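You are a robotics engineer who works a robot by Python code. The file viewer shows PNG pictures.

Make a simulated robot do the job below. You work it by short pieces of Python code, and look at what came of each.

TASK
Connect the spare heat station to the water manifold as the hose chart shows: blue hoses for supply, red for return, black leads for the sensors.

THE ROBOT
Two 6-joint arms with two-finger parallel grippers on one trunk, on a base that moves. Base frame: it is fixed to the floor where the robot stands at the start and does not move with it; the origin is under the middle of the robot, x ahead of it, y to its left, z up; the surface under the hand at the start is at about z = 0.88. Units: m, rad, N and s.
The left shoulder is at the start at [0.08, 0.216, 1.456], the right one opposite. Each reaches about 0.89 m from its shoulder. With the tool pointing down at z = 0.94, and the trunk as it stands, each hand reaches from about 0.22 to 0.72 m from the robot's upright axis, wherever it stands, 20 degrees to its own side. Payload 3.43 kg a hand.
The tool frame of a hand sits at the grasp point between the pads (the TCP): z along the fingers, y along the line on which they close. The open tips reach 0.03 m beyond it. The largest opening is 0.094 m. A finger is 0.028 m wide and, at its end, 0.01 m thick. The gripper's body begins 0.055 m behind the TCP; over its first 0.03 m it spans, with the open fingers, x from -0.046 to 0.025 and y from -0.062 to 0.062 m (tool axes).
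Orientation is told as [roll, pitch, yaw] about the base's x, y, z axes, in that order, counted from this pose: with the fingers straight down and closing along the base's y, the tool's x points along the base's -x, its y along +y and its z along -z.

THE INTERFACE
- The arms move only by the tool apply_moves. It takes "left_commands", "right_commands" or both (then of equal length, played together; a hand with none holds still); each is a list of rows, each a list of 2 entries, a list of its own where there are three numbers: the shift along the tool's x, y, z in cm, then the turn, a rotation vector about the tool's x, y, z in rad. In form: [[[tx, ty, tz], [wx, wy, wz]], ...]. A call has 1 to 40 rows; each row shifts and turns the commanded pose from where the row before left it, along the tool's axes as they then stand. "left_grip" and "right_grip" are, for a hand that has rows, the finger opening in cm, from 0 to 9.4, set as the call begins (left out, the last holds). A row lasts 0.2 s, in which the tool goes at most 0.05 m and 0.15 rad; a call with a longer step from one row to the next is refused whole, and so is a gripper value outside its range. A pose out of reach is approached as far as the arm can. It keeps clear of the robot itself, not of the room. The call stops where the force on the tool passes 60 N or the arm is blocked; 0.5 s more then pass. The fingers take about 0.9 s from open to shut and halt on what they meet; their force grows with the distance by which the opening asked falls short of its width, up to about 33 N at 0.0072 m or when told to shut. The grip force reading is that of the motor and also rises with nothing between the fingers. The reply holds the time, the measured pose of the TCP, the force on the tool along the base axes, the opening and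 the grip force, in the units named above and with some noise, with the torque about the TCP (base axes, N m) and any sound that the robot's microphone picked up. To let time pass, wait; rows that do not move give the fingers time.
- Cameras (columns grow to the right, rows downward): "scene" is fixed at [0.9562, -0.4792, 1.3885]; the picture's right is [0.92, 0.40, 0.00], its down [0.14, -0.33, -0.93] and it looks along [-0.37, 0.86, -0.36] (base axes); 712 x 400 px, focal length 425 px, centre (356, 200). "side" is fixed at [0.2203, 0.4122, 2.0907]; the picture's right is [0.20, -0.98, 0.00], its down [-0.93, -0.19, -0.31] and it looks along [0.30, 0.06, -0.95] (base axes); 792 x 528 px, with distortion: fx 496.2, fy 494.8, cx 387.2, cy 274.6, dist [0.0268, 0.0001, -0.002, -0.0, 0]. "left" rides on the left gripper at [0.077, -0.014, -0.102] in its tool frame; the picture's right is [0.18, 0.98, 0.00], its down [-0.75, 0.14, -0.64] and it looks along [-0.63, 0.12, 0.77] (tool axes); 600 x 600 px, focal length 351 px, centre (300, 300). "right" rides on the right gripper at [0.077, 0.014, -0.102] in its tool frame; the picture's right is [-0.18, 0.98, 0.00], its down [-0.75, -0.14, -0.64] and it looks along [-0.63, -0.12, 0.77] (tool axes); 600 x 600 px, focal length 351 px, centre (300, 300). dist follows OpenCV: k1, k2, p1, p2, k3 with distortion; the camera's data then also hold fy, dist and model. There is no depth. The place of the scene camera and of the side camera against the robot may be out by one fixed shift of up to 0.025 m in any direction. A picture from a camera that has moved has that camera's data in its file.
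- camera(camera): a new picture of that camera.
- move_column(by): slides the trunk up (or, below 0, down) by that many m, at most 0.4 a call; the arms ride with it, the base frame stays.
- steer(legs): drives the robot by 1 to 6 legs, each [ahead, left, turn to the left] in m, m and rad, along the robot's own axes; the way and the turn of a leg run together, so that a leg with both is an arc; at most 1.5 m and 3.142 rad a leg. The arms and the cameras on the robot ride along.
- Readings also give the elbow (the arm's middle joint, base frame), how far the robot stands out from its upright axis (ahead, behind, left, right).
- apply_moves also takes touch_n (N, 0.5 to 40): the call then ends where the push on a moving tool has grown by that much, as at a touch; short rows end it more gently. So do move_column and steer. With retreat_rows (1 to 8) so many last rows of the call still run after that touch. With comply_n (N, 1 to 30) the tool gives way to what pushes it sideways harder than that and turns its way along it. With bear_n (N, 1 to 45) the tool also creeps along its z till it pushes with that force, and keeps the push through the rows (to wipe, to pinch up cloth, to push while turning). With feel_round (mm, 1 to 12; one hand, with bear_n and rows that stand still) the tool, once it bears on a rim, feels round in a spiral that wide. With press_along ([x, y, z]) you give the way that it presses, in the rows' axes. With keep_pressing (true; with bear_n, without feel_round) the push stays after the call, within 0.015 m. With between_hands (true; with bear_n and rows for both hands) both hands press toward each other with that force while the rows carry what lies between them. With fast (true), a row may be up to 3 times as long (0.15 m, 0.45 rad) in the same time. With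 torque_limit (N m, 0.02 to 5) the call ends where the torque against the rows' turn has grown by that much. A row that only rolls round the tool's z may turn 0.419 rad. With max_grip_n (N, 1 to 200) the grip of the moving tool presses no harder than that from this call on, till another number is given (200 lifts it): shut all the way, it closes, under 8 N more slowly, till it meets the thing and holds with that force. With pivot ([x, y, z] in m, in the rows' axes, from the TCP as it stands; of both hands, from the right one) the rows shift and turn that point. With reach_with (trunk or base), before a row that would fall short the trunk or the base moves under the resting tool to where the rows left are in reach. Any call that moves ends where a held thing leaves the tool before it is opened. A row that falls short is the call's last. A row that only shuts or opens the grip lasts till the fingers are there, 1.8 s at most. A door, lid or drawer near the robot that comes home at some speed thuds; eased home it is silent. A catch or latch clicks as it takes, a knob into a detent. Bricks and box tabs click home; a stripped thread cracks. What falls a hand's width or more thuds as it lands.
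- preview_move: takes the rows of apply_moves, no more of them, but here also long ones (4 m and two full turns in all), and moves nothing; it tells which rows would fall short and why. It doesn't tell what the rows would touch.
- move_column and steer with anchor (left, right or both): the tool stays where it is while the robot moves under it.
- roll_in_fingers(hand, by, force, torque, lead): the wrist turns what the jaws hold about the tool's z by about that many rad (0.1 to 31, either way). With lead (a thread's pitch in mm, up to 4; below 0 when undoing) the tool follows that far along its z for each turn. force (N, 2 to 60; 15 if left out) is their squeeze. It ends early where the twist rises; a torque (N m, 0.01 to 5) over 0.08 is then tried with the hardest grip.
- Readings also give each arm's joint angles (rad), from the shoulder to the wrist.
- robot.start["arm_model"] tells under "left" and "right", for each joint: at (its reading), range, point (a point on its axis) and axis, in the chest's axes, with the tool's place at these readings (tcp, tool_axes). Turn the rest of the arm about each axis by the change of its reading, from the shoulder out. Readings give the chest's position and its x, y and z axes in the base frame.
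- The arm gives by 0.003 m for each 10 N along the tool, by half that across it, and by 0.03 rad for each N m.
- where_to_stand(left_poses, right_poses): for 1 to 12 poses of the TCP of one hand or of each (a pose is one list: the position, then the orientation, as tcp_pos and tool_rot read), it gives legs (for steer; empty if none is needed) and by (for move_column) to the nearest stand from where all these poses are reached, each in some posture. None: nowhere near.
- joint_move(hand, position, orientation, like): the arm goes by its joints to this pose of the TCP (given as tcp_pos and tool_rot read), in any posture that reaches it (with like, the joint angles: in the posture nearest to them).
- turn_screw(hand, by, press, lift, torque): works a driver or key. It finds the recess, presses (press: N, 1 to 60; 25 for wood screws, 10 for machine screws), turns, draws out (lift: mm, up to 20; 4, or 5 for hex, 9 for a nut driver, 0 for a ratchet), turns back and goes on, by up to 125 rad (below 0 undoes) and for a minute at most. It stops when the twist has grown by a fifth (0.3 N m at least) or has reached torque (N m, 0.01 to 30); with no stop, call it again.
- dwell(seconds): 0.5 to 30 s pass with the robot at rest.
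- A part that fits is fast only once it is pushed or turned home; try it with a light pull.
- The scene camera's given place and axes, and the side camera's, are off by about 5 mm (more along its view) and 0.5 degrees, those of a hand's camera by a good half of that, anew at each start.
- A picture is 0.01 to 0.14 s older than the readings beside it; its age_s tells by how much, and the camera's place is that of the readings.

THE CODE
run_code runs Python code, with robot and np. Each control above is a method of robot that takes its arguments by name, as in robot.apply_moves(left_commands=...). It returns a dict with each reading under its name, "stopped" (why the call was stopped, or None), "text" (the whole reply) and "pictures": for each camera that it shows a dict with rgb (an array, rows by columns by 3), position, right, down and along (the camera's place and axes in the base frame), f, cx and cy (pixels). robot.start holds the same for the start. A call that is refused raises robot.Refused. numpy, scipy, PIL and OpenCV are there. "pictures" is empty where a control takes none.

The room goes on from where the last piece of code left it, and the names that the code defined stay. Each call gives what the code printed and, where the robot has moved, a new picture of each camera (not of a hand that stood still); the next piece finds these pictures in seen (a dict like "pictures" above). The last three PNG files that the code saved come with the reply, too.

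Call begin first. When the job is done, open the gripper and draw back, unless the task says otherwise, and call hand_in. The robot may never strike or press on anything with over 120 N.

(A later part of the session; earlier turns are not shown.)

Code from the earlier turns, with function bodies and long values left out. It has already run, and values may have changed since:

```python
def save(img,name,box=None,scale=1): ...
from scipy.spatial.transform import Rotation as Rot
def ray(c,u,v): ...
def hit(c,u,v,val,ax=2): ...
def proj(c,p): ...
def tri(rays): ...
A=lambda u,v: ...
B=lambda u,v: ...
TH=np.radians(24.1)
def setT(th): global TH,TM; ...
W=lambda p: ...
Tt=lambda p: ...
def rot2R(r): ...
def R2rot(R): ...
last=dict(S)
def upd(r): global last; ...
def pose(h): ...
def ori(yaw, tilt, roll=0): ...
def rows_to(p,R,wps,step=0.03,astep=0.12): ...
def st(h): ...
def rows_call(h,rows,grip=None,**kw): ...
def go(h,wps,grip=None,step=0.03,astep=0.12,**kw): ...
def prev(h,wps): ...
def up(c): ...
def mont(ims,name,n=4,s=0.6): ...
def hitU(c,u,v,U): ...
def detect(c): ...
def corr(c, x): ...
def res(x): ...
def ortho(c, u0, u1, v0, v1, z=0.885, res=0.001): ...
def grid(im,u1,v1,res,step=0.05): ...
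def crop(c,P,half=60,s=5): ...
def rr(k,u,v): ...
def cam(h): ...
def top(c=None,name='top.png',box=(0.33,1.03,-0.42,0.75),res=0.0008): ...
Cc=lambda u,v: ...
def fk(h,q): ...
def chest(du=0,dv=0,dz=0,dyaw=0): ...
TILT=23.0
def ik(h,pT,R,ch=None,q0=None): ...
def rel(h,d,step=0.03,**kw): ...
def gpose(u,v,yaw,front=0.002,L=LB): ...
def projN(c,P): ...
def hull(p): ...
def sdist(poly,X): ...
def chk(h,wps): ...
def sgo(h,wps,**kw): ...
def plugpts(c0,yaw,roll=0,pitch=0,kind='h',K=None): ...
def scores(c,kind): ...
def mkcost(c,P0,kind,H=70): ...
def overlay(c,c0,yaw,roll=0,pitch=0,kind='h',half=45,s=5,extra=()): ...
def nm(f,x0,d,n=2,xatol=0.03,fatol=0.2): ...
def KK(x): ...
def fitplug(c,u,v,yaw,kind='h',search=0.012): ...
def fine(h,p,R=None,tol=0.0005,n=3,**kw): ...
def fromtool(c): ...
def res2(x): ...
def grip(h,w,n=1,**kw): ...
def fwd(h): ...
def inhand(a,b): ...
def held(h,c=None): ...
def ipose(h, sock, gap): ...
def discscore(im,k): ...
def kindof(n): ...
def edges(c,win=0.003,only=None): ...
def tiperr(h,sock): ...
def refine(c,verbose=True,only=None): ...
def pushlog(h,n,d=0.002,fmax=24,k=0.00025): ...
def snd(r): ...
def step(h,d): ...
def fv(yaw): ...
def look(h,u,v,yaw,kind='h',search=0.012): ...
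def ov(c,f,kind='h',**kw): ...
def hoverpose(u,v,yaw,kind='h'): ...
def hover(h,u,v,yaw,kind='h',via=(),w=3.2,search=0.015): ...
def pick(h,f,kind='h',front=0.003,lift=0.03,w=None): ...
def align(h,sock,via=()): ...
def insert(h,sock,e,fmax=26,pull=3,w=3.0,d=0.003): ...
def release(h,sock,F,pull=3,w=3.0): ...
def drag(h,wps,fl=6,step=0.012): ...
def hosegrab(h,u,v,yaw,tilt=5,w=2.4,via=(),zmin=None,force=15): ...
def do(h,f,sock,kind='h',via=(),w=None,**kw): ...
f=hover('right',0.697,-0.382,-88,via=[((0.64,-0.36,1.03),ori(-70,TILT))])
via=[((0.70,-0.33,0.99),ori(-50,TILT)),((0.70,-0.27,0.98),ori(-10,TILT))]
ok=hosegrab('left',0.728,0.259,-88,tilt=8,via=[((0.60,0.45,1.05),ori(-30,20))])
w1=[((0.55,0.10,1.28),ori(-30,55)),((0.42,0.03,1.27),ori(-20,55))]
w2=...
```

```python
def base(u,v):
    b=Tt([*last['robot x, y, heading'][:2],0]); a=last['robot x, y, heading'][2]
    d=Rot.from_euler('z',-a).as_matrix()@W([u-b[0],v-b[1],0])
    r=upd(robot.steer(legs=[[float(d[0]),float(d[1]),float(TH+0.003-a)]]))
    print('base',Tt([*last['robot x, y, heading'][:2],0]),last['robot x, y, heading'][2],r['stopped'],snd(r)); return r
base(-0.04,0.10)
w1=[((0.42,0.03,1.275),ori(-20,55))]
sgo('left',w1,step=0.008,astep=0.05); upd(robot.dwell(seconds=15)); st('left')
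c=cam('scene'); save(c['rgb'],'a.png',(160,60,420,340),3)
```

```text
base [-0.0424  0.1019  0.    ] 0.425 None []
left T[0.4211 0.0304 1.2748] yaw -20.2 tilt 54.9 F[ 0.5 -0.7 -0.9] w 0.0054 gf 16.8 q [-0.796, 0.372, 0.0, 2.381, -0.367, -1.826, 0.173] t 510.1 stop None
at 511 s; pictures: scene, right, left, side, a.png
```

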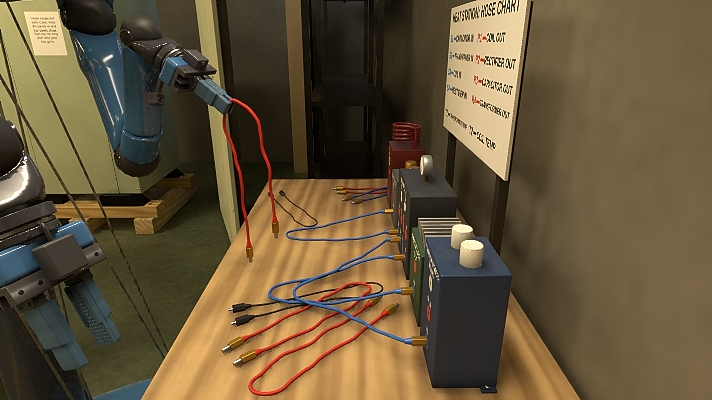

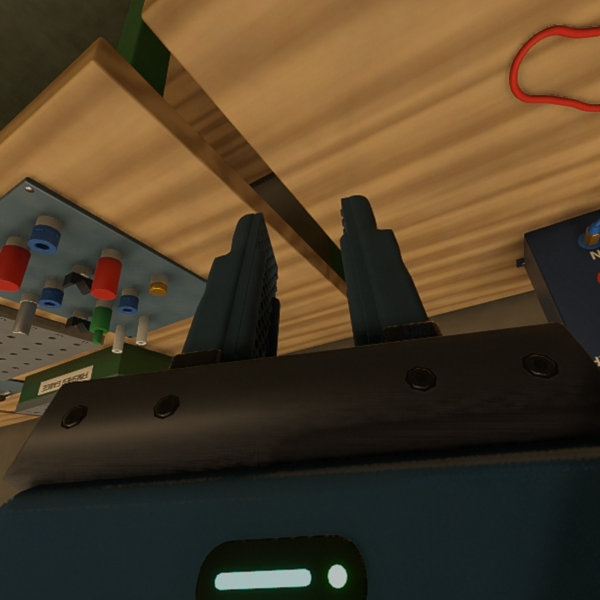

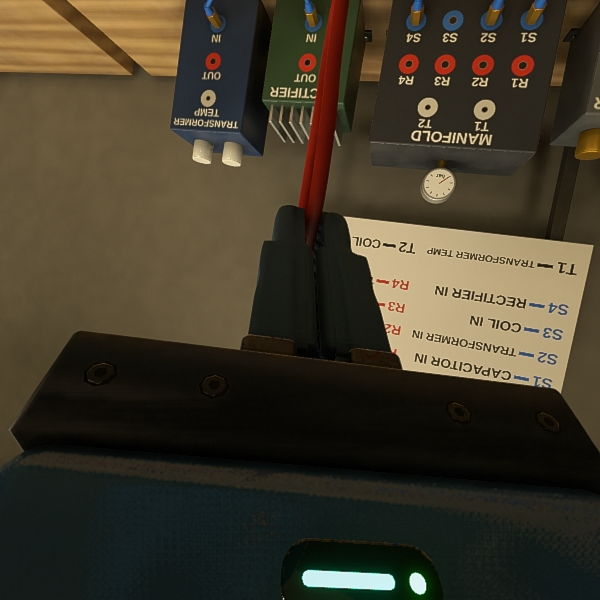

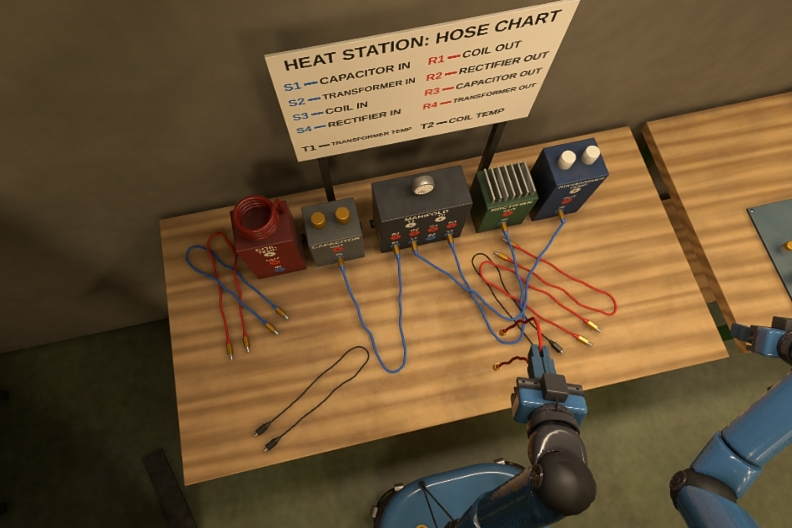

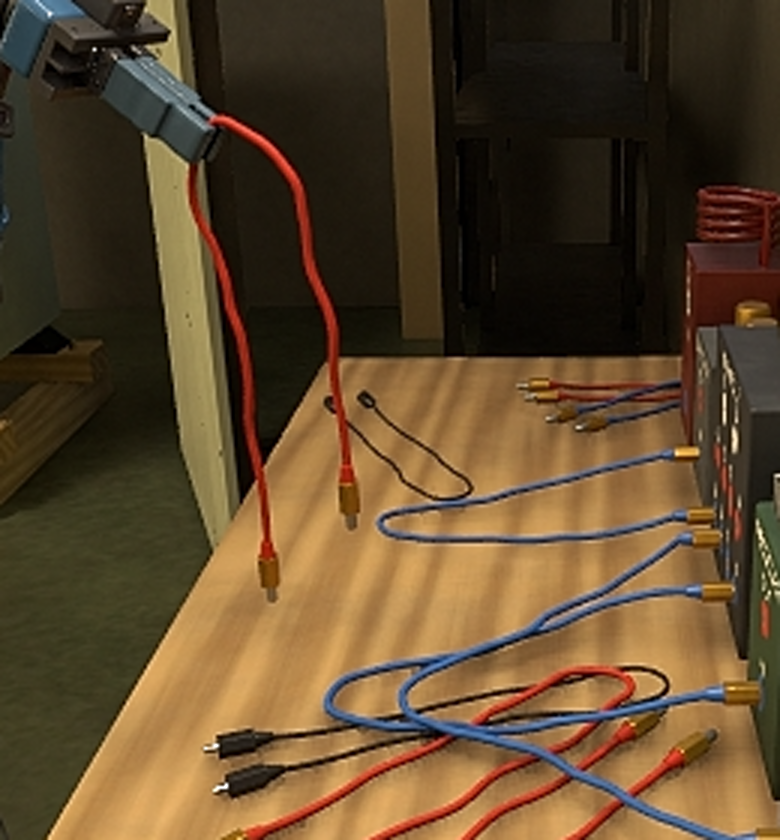

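```python
sgo('left',[((0.405,0.075,1.26),ori(-12,55))],step=0.004,astep=0.02); upd(robot.dwell(seconds=5))
w2=[((0.41,0.075,1.19),ori(-8,48)),((0.42,0.12,1.14),ori(-5,42)),((0.425,0.21,1.06),ori(0,32)),((0.43,0.28,0.98),ori(0,22)),((0.435,0.33,0.935),ori(0,12)),((0.435,0.375,0.92),ori(0,10))]
sgo('left',w2,step=0.012,astep=0.05); st('left')
grip('left',2.4,max_grip_n=200); rel('left',[0,0,0.08],step=0.02)
sgo('left',[((0.42,0.62,1.10),ori(20,TILT))])
top()
```

```text
left T[0.4322 0.3751 0.9207] yaw 0.3 tilt 10.0 F[-0.2 -0.1  0.2] w 0.0055 gf 17.0 q [0.157, 0.026, 0.0, 1.805, 0.023, -1.656, -0.15] t 532.4 stop None
at 537 s; pictures: scene, left, side, top.png
```

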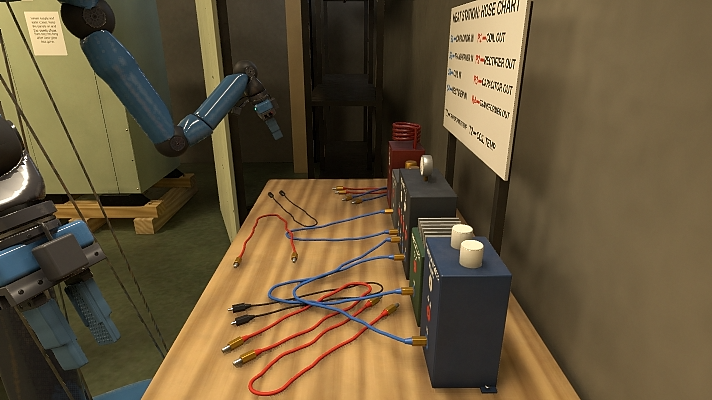

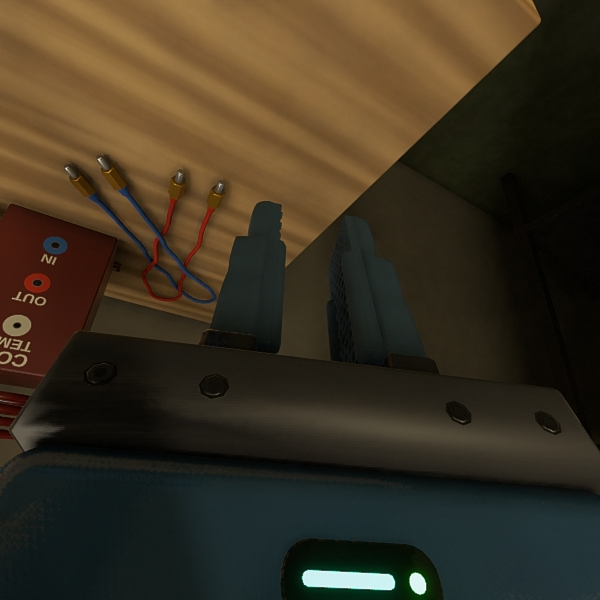

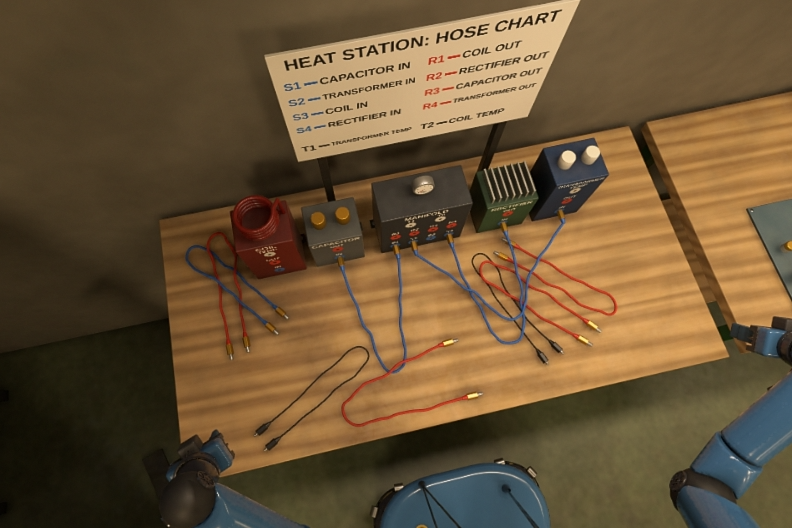

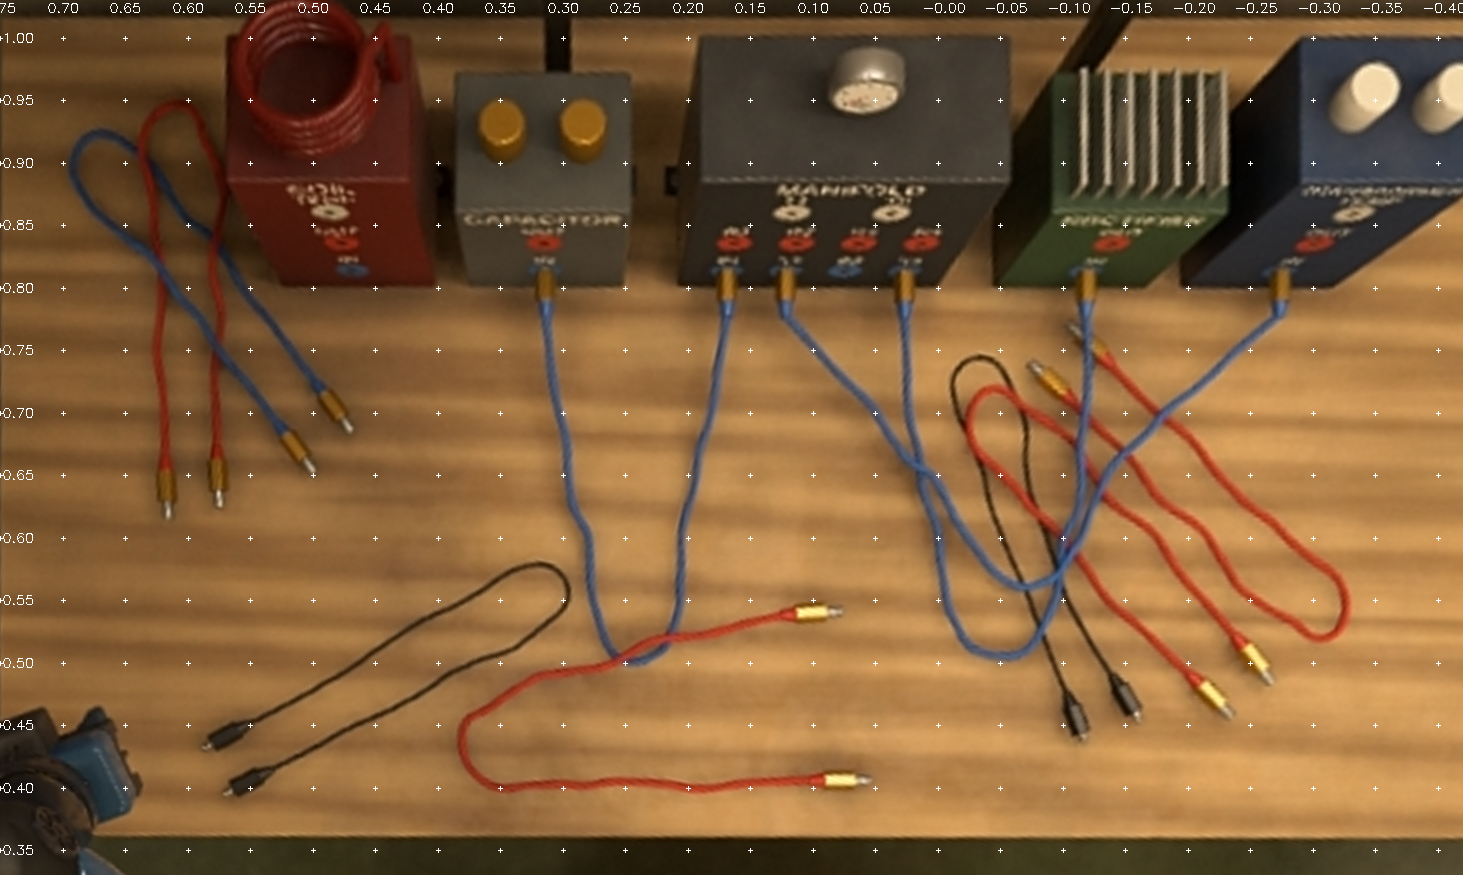

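```python
sgo('right',[((0.42,-0.40,1.17),ori(-10,35))])
sgo('left',[((0.50,0.45,1.18),ori(20,35))])
base(0.08,0.31)
upd(robot.move_column(by=-0.09)); st('left'); st('right')
c=cam('side'); save(grid(ortho(c,0.6,1.0,0.45,0.8,0.888,0.0005),1.0,0.8,0.0005),'b.png')
R=ori(38,28)
print(ik('left',[0.85,0.668,0.913],R))
sgo('left',[((0.80,0.635,0.99),R)],grip=5); upd(robot.dwell(seconds=0.5))
c=cam('left'); save(grid(ortho(c,0.78,0.98,0.55,0.75,0.887,0.00025),0.98,0.75,0.00025,0.02),'a.png')
```

```text
base [0.0838 0.3107 0.    ] 0.418 None []
left T[0.6213 0.6565 1.0922] yaw 19.5 tilt 35.1 F[0.6 0.7 0.3] w 0.0233 gf 0.0 q [0.262, 0.33, 0.0, 2.224, -0.045, -1.943, 0.052] t 545.0 stop None
right T[ 0.5416 -0.1945  1.0811] yaw -10.3 tilt 35.1 F[-0.7 -0.4  0.3] w 0.0299 gf 0.0 q [0.791, 0.337, 0.0, 2.161, 0.363, -1.953, -0.382] t 545.0 stop None
(array([ 0.137 ,  0.8716,  0.    ,  0.6624, -0.2663, -1.1182,  0.5954]), np.float64(2.7486052983020107e-12), np.float64(0.6275166479097188))
at 548 s; pictures: scene, right, left, side, b.png, a.png
```

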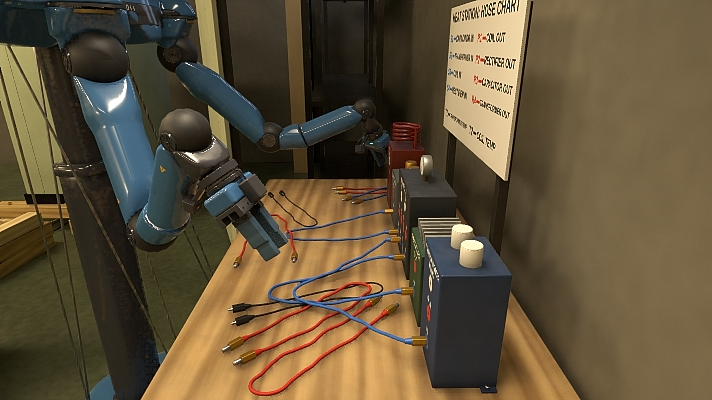

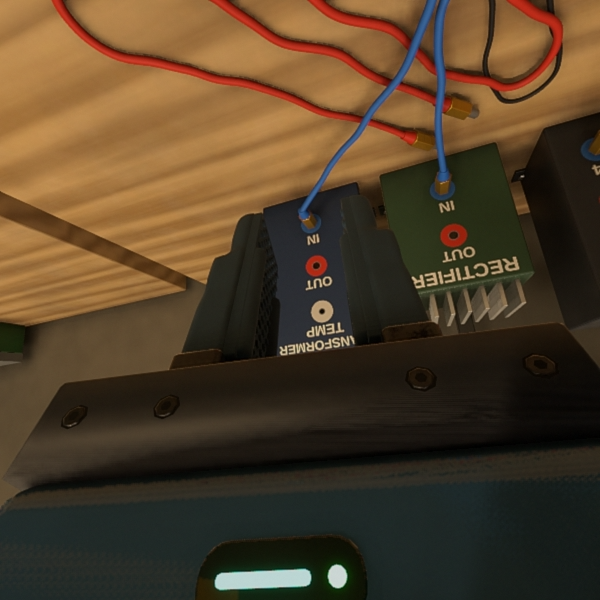

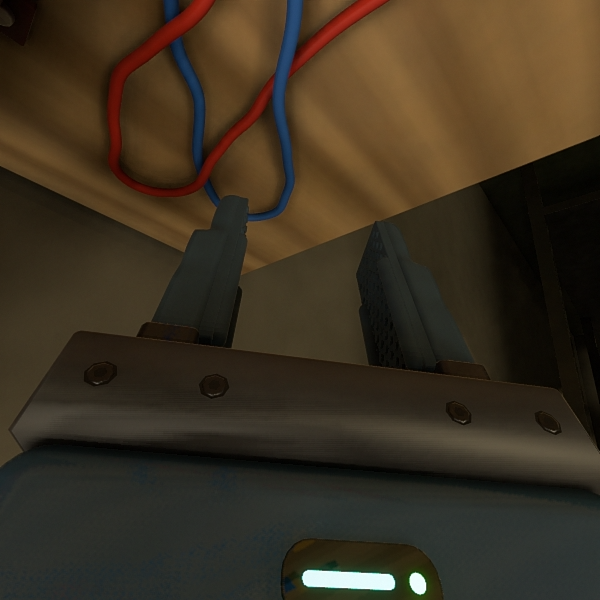

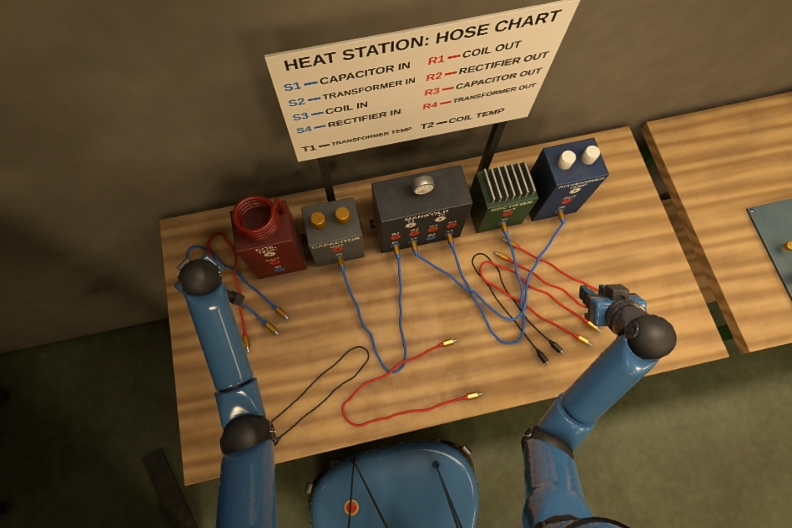

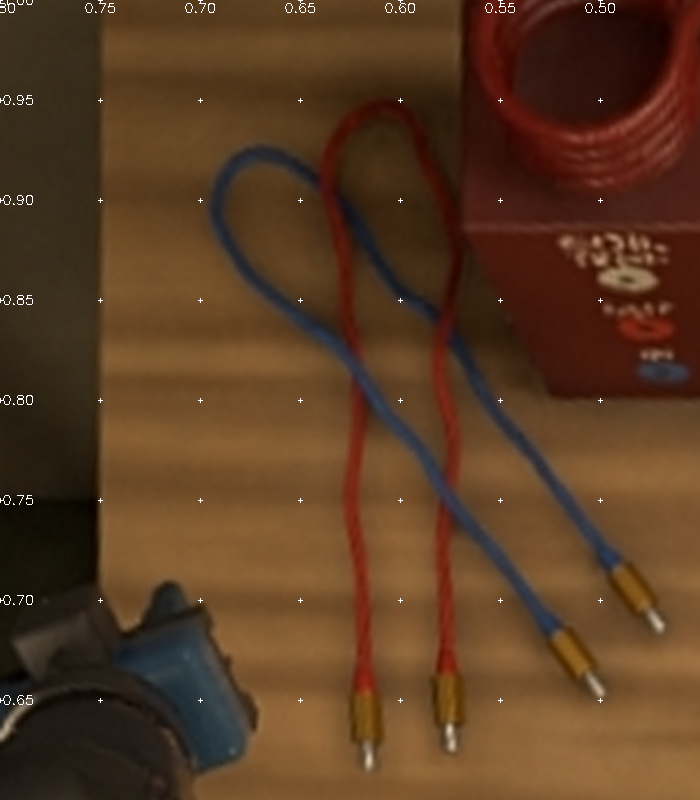

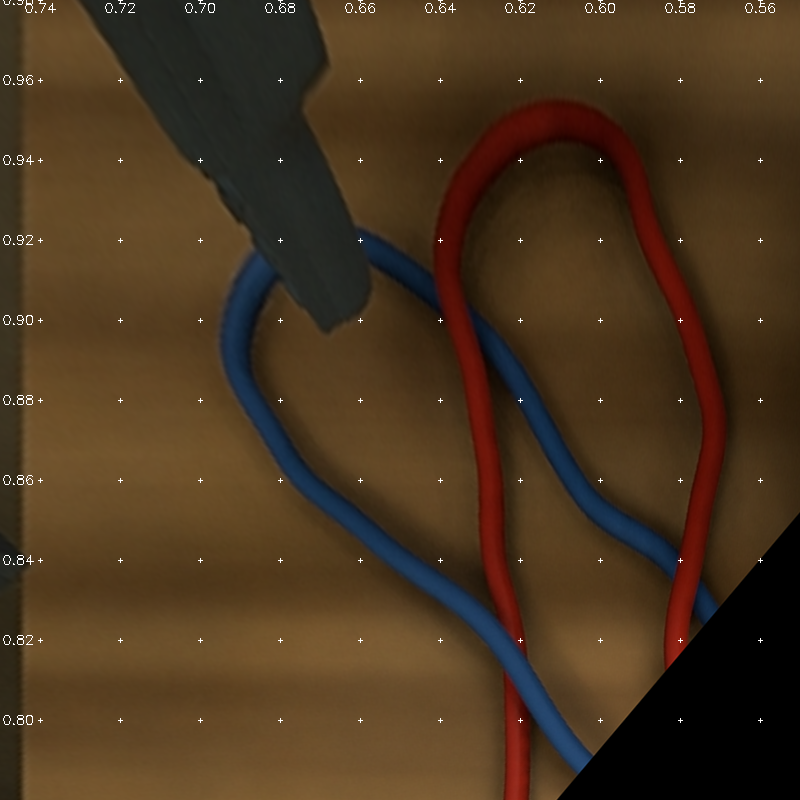

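```python
print(ik('left',[0.878,0.686,0.911],ori(22,28)))
ok=hosegrab('left',0.888,0.690,22,tilt=28)
if ok:
    w1=[((0.875,0.70,0.98),ori(22,28)),((0.86,0.70,1.12),ori(22,40)),((0.78,0.66,1.30),ori(10,62))]
    print(prev('left',w1)); drag('left',w1); upd(robot.dwell(seconds=3)); st('left')
```

```text
(array([ 0.1982,  1.0868,  0.    ,  0.2176, -0.1194, -0.8192,  0.2482]), np.float64(0.0026831996581139056), np.float64(0.18265391139027903))
SHORT 0.006197628760741066 time_s: 552.1
left_tcp_pos: [0.5205, 0.9829, 0.9163]
left_tool_rot: [0.003, -0.489, 0.8]
left_force: [-0.7, -0.6, -0.2]
left_moment: [-0.01, -0.01, -0.01]
left_width: 0.0235
left_gripper_force: 0.1
left_joint angles: [0.199, 1.108, 0.0, 0.192, -0.122, -0.824, 0.248]
left_elbow: [0.2145, 0.7437, 1.2184]
left hand out of reach, approached as far as the arm can: row 8 (row 8: the arm is stretched; sh
left T[0.8777 0.6871 0.9167] yaw 22.0 tilt 28.1 F[-0.9  0.2  0.6] w 0.0049 gf 17.4 q [0.201, 1.07, 0.0, 0.274, -0.115, -0.866, 0.239] t 554.8 stop None
every row is in reach
left T[0.7775 0.6607 1.3008] yaw 10.2 tilt 61.9 F[-1.1 -0.  -0.6] w 0.0049 gf 17.2 q [0.236, 0.801, 0.0, 1.925, 0.052, -1.646, -0.014] t 569.6 stop None
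at 570 s; pictures: scene, left, side, a.png
```

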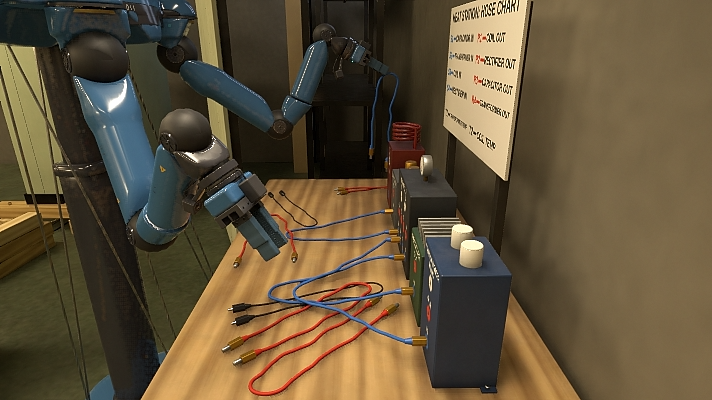

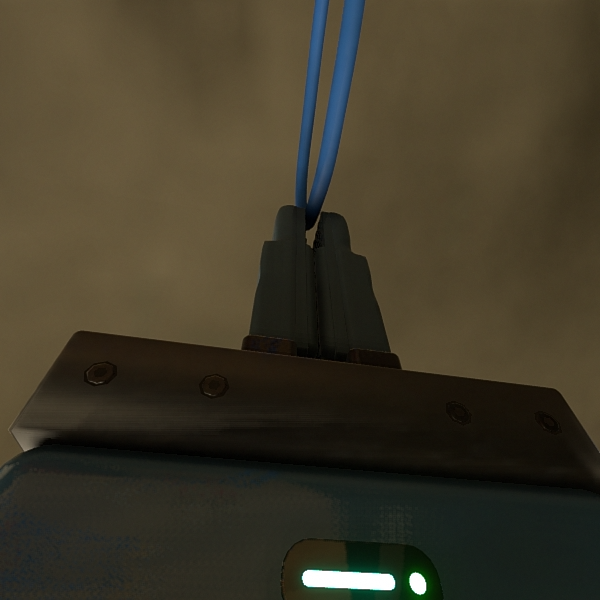

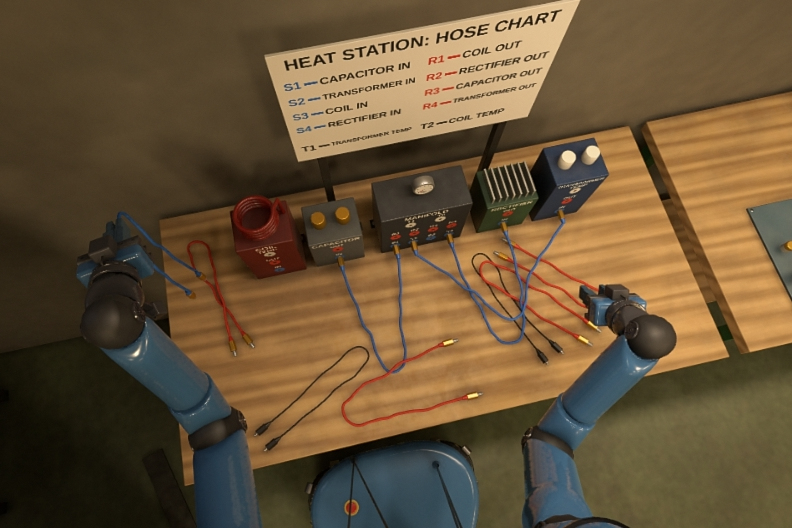

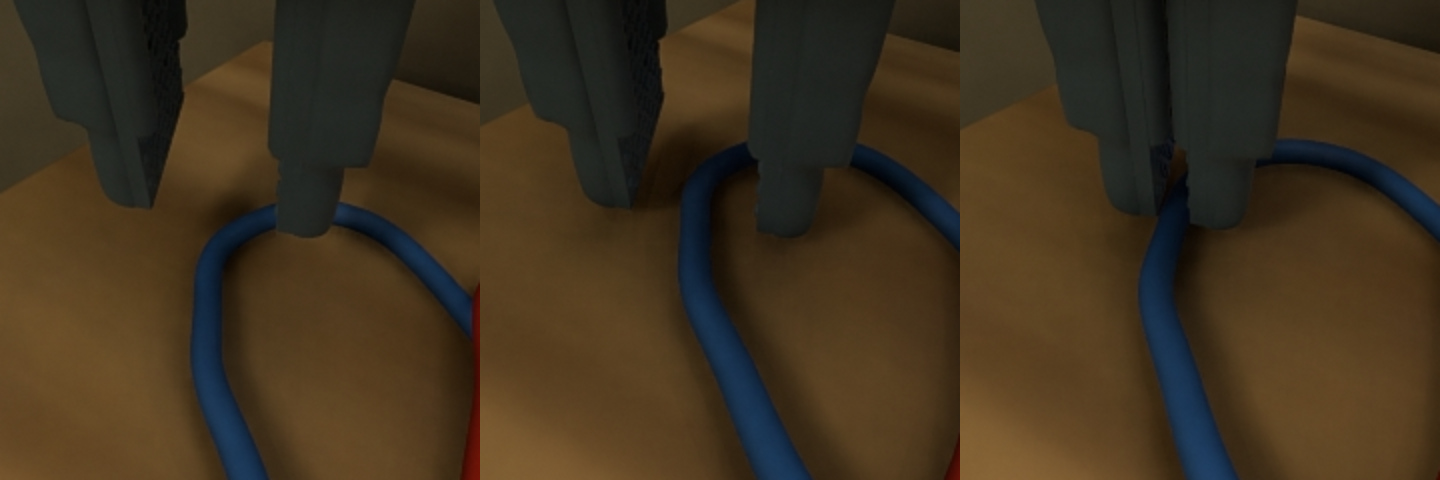

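```python
w1=[((0.70,0.60,1.29),ori(5,60)),((0.645,0.53,1.275),ori(0,58))]
w2=[((0.65,0.53,1.20),ori(0,50)),((0.655,0.49,1.15),ori(0,45)),((0.66,0.40,1.07),ori(0,38)),((0.66,0.33,0.99),ori(0,30)),((0.66,0.28,0.945),ori(0,25)),((0.66,0.245,0.93),ori(0,25))]
print(prev('left',w1+w2))
sgo('left',w1,step=0.006,astep=0.03); upd(robot.dwell(seconds=6)); st('left')
save(cam('scene')['rgb'],'a.png',(240,20,460,260),3)
sgo('left',w2,step=0.012,astep=0.05); st('left')
grip('left',2.4,max_grip_n=200); rel('left',[0,0,0.08],step=0.02)
sgo('left',[((0.60,0.45,1.08),ori(0,TILT)),((0.50,0.80,1.10),ori(20,30))])
top()
```

```text
every row is in reach
left T[0.6453 0.5306 1.2719] yaw -0.0 tilt 58.4 F[ 0.4 -0.3 -1. ] w 0.0049 gf 17.4 q [0.016, 0.6, 0.0, 2.429, 0.01, -2.014, -0.005] t 587.2 stop None
SHORT 0.006337436323121832 time_s: 597.4
left_tcp_pos: [0.4988, 0.4896, 0.9338]
left_tool_rot: [0.003, -0.435, 0.416]
left_force: [-0.4, 0.7, -0.5]
left_moment: [0.0, -0.01, -0.05]
left_width: 0.0049
left_gripper_force: 16.8
left_joint angles: [-0.604, 0.433, 0.0, 1.524, -0.243, -1.592, 0.553]
left_elbow: [0.1169, 0.5136, 1.0339]
right_tcp_pos: [0.5726, 0.0442, 1.0803]
right_tool_rot: [0.001, -0.612, 0.24]
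right_force: [0.8
left T[0.6552 0.2432 0.9338] yaw -0.2 tilt 24.9 F[-0.1  0.8 -0.5] w 0.0049 gf 16.8 q [-0.604, 0.433, 0.0, 1.524, -0.243, -1.592, 0.553] t 597.4 stop None
Traceback (most recent call last):
  File "code60", line 9, in <module>
    sgo('left',[((0.60,0.45,1.08),ori(0,TILT)),((0.50,0.80,1.10),ori(20,30))])
    ~~~^^^^^^^^^^^^^^^^^^^^^^^^^^^^^^^^^^^^^^^^^^^^^^^^^^^^^^^^^^^^^^^^^^^^^^^
  File "code16", line 66, in sgo
    if 'every row' not in t: raise RuntimeError(t)
                             ^^^^^^^^^^^^^^^^^^^^^
RuntimeError: left hand would fall short: row 1, 2 (row 1: joint 5 at its end (1 is at the shoulder); short by 0.097 m and 0.017 rad; the last pose is in reach with the trunk moved by 0.05 m; with reach_with the robot looks for a place from which the rows are in reach)
at 600 s; pictures: scene, left, side, a.png
```

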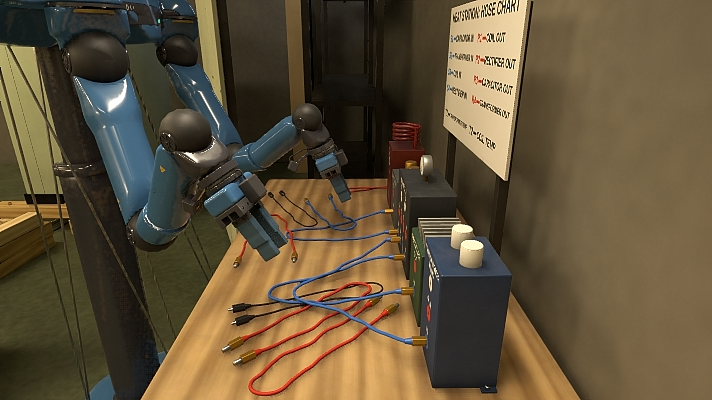

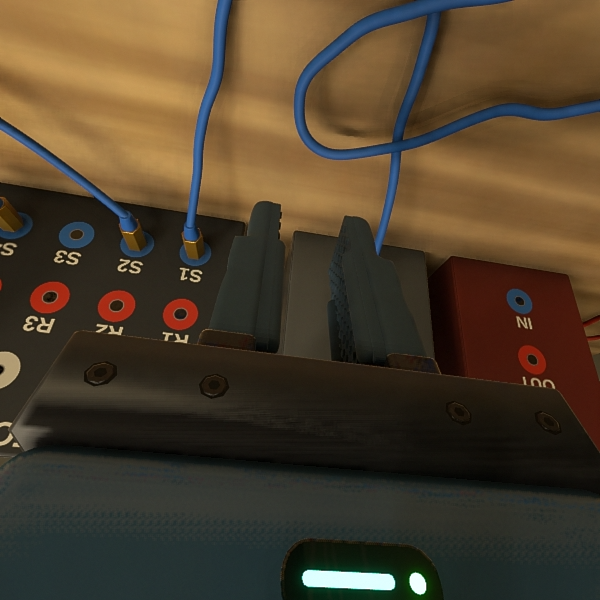

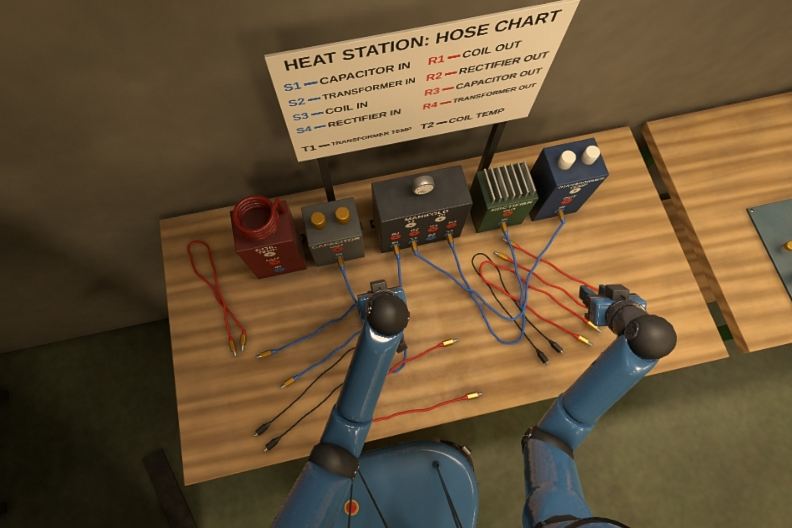

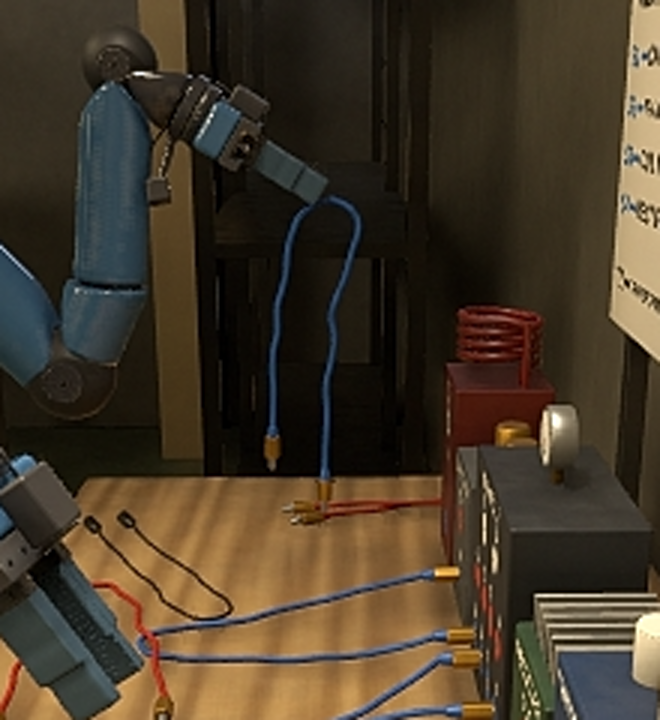

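```python
upd(robot.move_column(by=0.09))
base(0.07,0.14)
sgo('left',[((0.60,0.45,1.10),ori(0,TILT)),((0.50,0.75,1.10),ori(20,30))])
st('right'); top()
```

```text
base [0.0725 0.1361 0.    ] 0.424 None []
right T[ 0.5319 -0.3623  1.1707] yaw -9.9 tilt 35.0 F[-0.6 -0.4  0.4] w 0.0299 gf 0.1 q [0.791, 0.337, 0.0, 2.159, 0.363, -1.953, -0.382] t 609.3 stop None
at 609 s; pictures: scene, right, left, side, top.png
```

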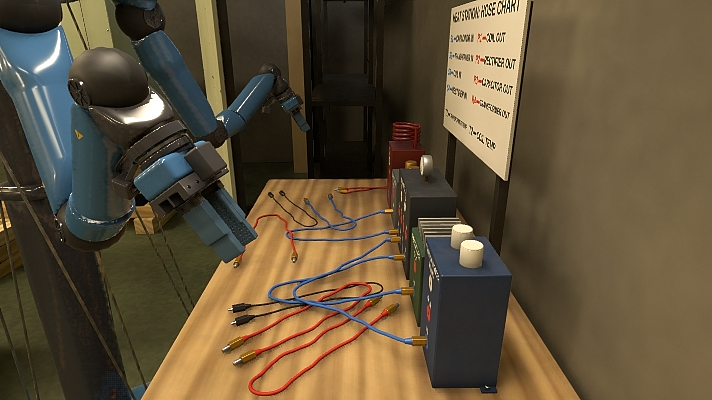

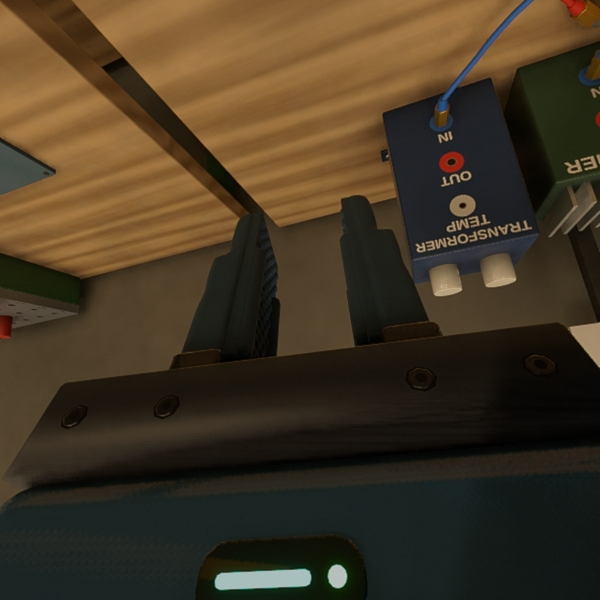

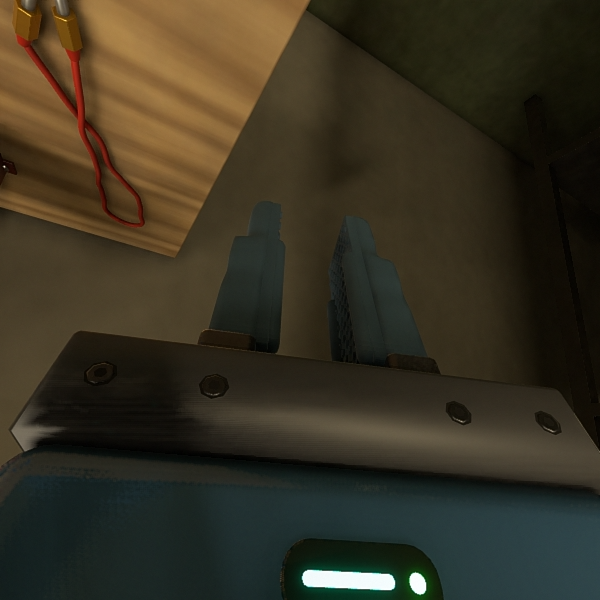

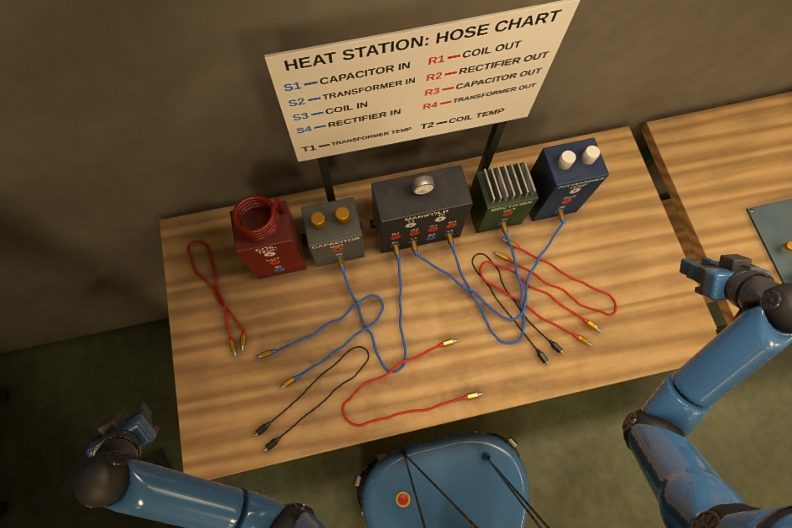

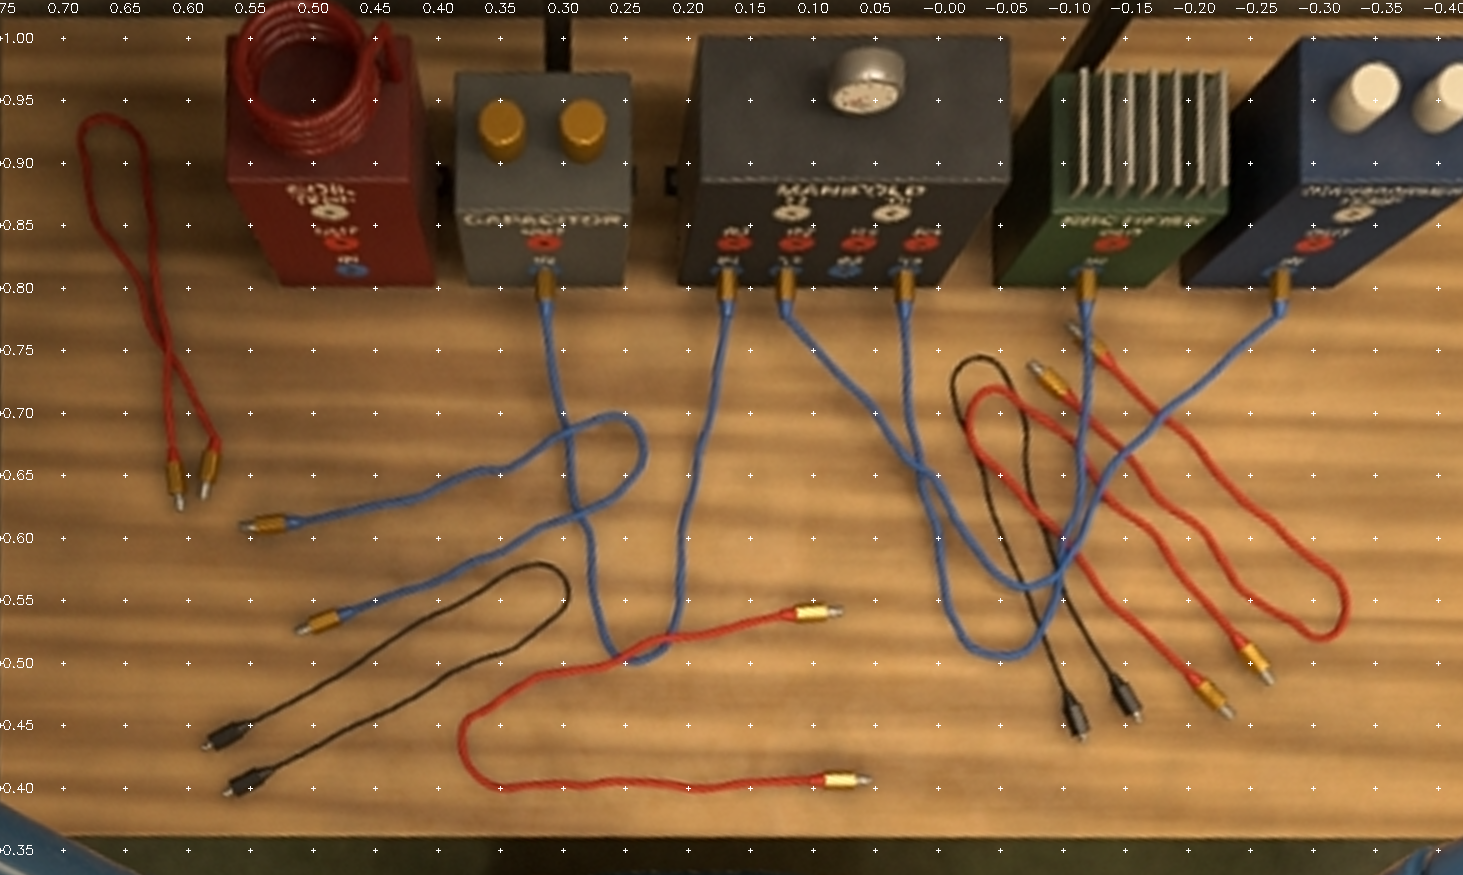

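```python
f=hover('left',0.612,0.535,97,via=[((0.58,0.52,1.05),ori(70,TILT))])
via=[((0.64,0.50,0.99),ori(60,TILT)),((0.69,0.47,0.98),ori(10,TILT))]
if do('left',f,'coilI',via=via):
    sgo('left',[((0.66,0.5,1.05),ori(10,TILT)),((0.50,0.72,1.10),ori(40,30))]); top(box=(0.33,0.85,-0.1,0.75),res=0.0007)
```

```text
left T[0.6183 0.4962 0.9625] yaw 97.0 tilt 23.3 F[ 0.3 -0.7  0.6] w 0.0321 gf 0.0 q [0.124, 0.367, 0.0, 1.44, -0.417, -1.787, 1.47] t 612.4 stop None
fit [   0.6113    0.5297   94.9478   25.4696 -967.7135]
fit [    0.6098     0.5306    94.8632    25.0122 -1385.4624]
STOP stopped in row 8 (left hand): the force on the tool changed by as much as was asked; the commanded pose now lies on the row's line, as far along as the tool got
touch z 0.9135
front margin mm 1.1 lateral -0.2 b -22.9 yaw 94.3
left T[0.6116 0.5177 0.9446] yaw 94.7 tilt 22.9 F[ 0.9 -0.6 -0.7] w 0.0144 gf 32.8 q [0.175, 0.346, 0.0, 1.417, -0.401, -1.709, 1.408] t 620.5 stop None
left T[0.7467 0.4621 0.9432] yaw 0.2 tilt 22.7 F[ 0.6 -1.1 -0.1] w 0.0144 gf 32.8 q [0.201, 0.511, 0.0, 1.155, 0.08, -1.274, -0.211] t 625.2 stop None
refine [ 0.49 -0.34  0.81] [-0.48 -0.27 -0.01  0.  ] {'coilI': 15} rms 0.29
tip-socket mm [-17.31  -1.68  -1.05] yaw 0.4 pitch -0.1
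few edges 0
tip-socket mm [-5.61  1.63 -0.16] yaw 0.2 pitch -0.3
[0.7626 0.463  0.9457] [ 0.1 -0.1 -0.5] [-0.01  0.    0.  ] 0.0144 []
  depth -1.3 [-0.7 -0.6  1.8] []
  depth 1.1 [-3.3 -1.8  3.2] []
  depth 3.2 [-3.4  0.1  1.6] []
  depth 4.7 [-6.4 -0.6  0.6] []
  depth 4.3 [-10.2   0.9   1.3] []
  depth 6.6 [-13.3   0.    0.9] []
  depth 10.5 [-12.5  -0.4  -0.1] ['heard: snap']
[0.7752 0.4637 0.9452] [-0.4 -0.2 -3.1] [-0.02  0.14 -0.02] 0.0144 []
[0.7751 0.4637 0.9451] [ 2.6 -0.3 -4. ] [-0.03  0.03  0.  ] 0.0144 []
[0.775  0.4638 0.9451] [ 6.3 -0.3 -4.7] [-0.04 -0.    0.  ] 0.0144 []
pull [ 6.3 -0.3 -4.7] moved mm -0.5
[0.7751 0.4637 0.9453] [ 1.1 -0.7 -3.4] [-0.02  0.06  0.  ] 0.0144 []
['capI', 'S1', 'recI', 'S4', 'S2', 'trI', 'coilI']
at 647 s; pictures: scene, left, side, b.png, c.png, top.png
```

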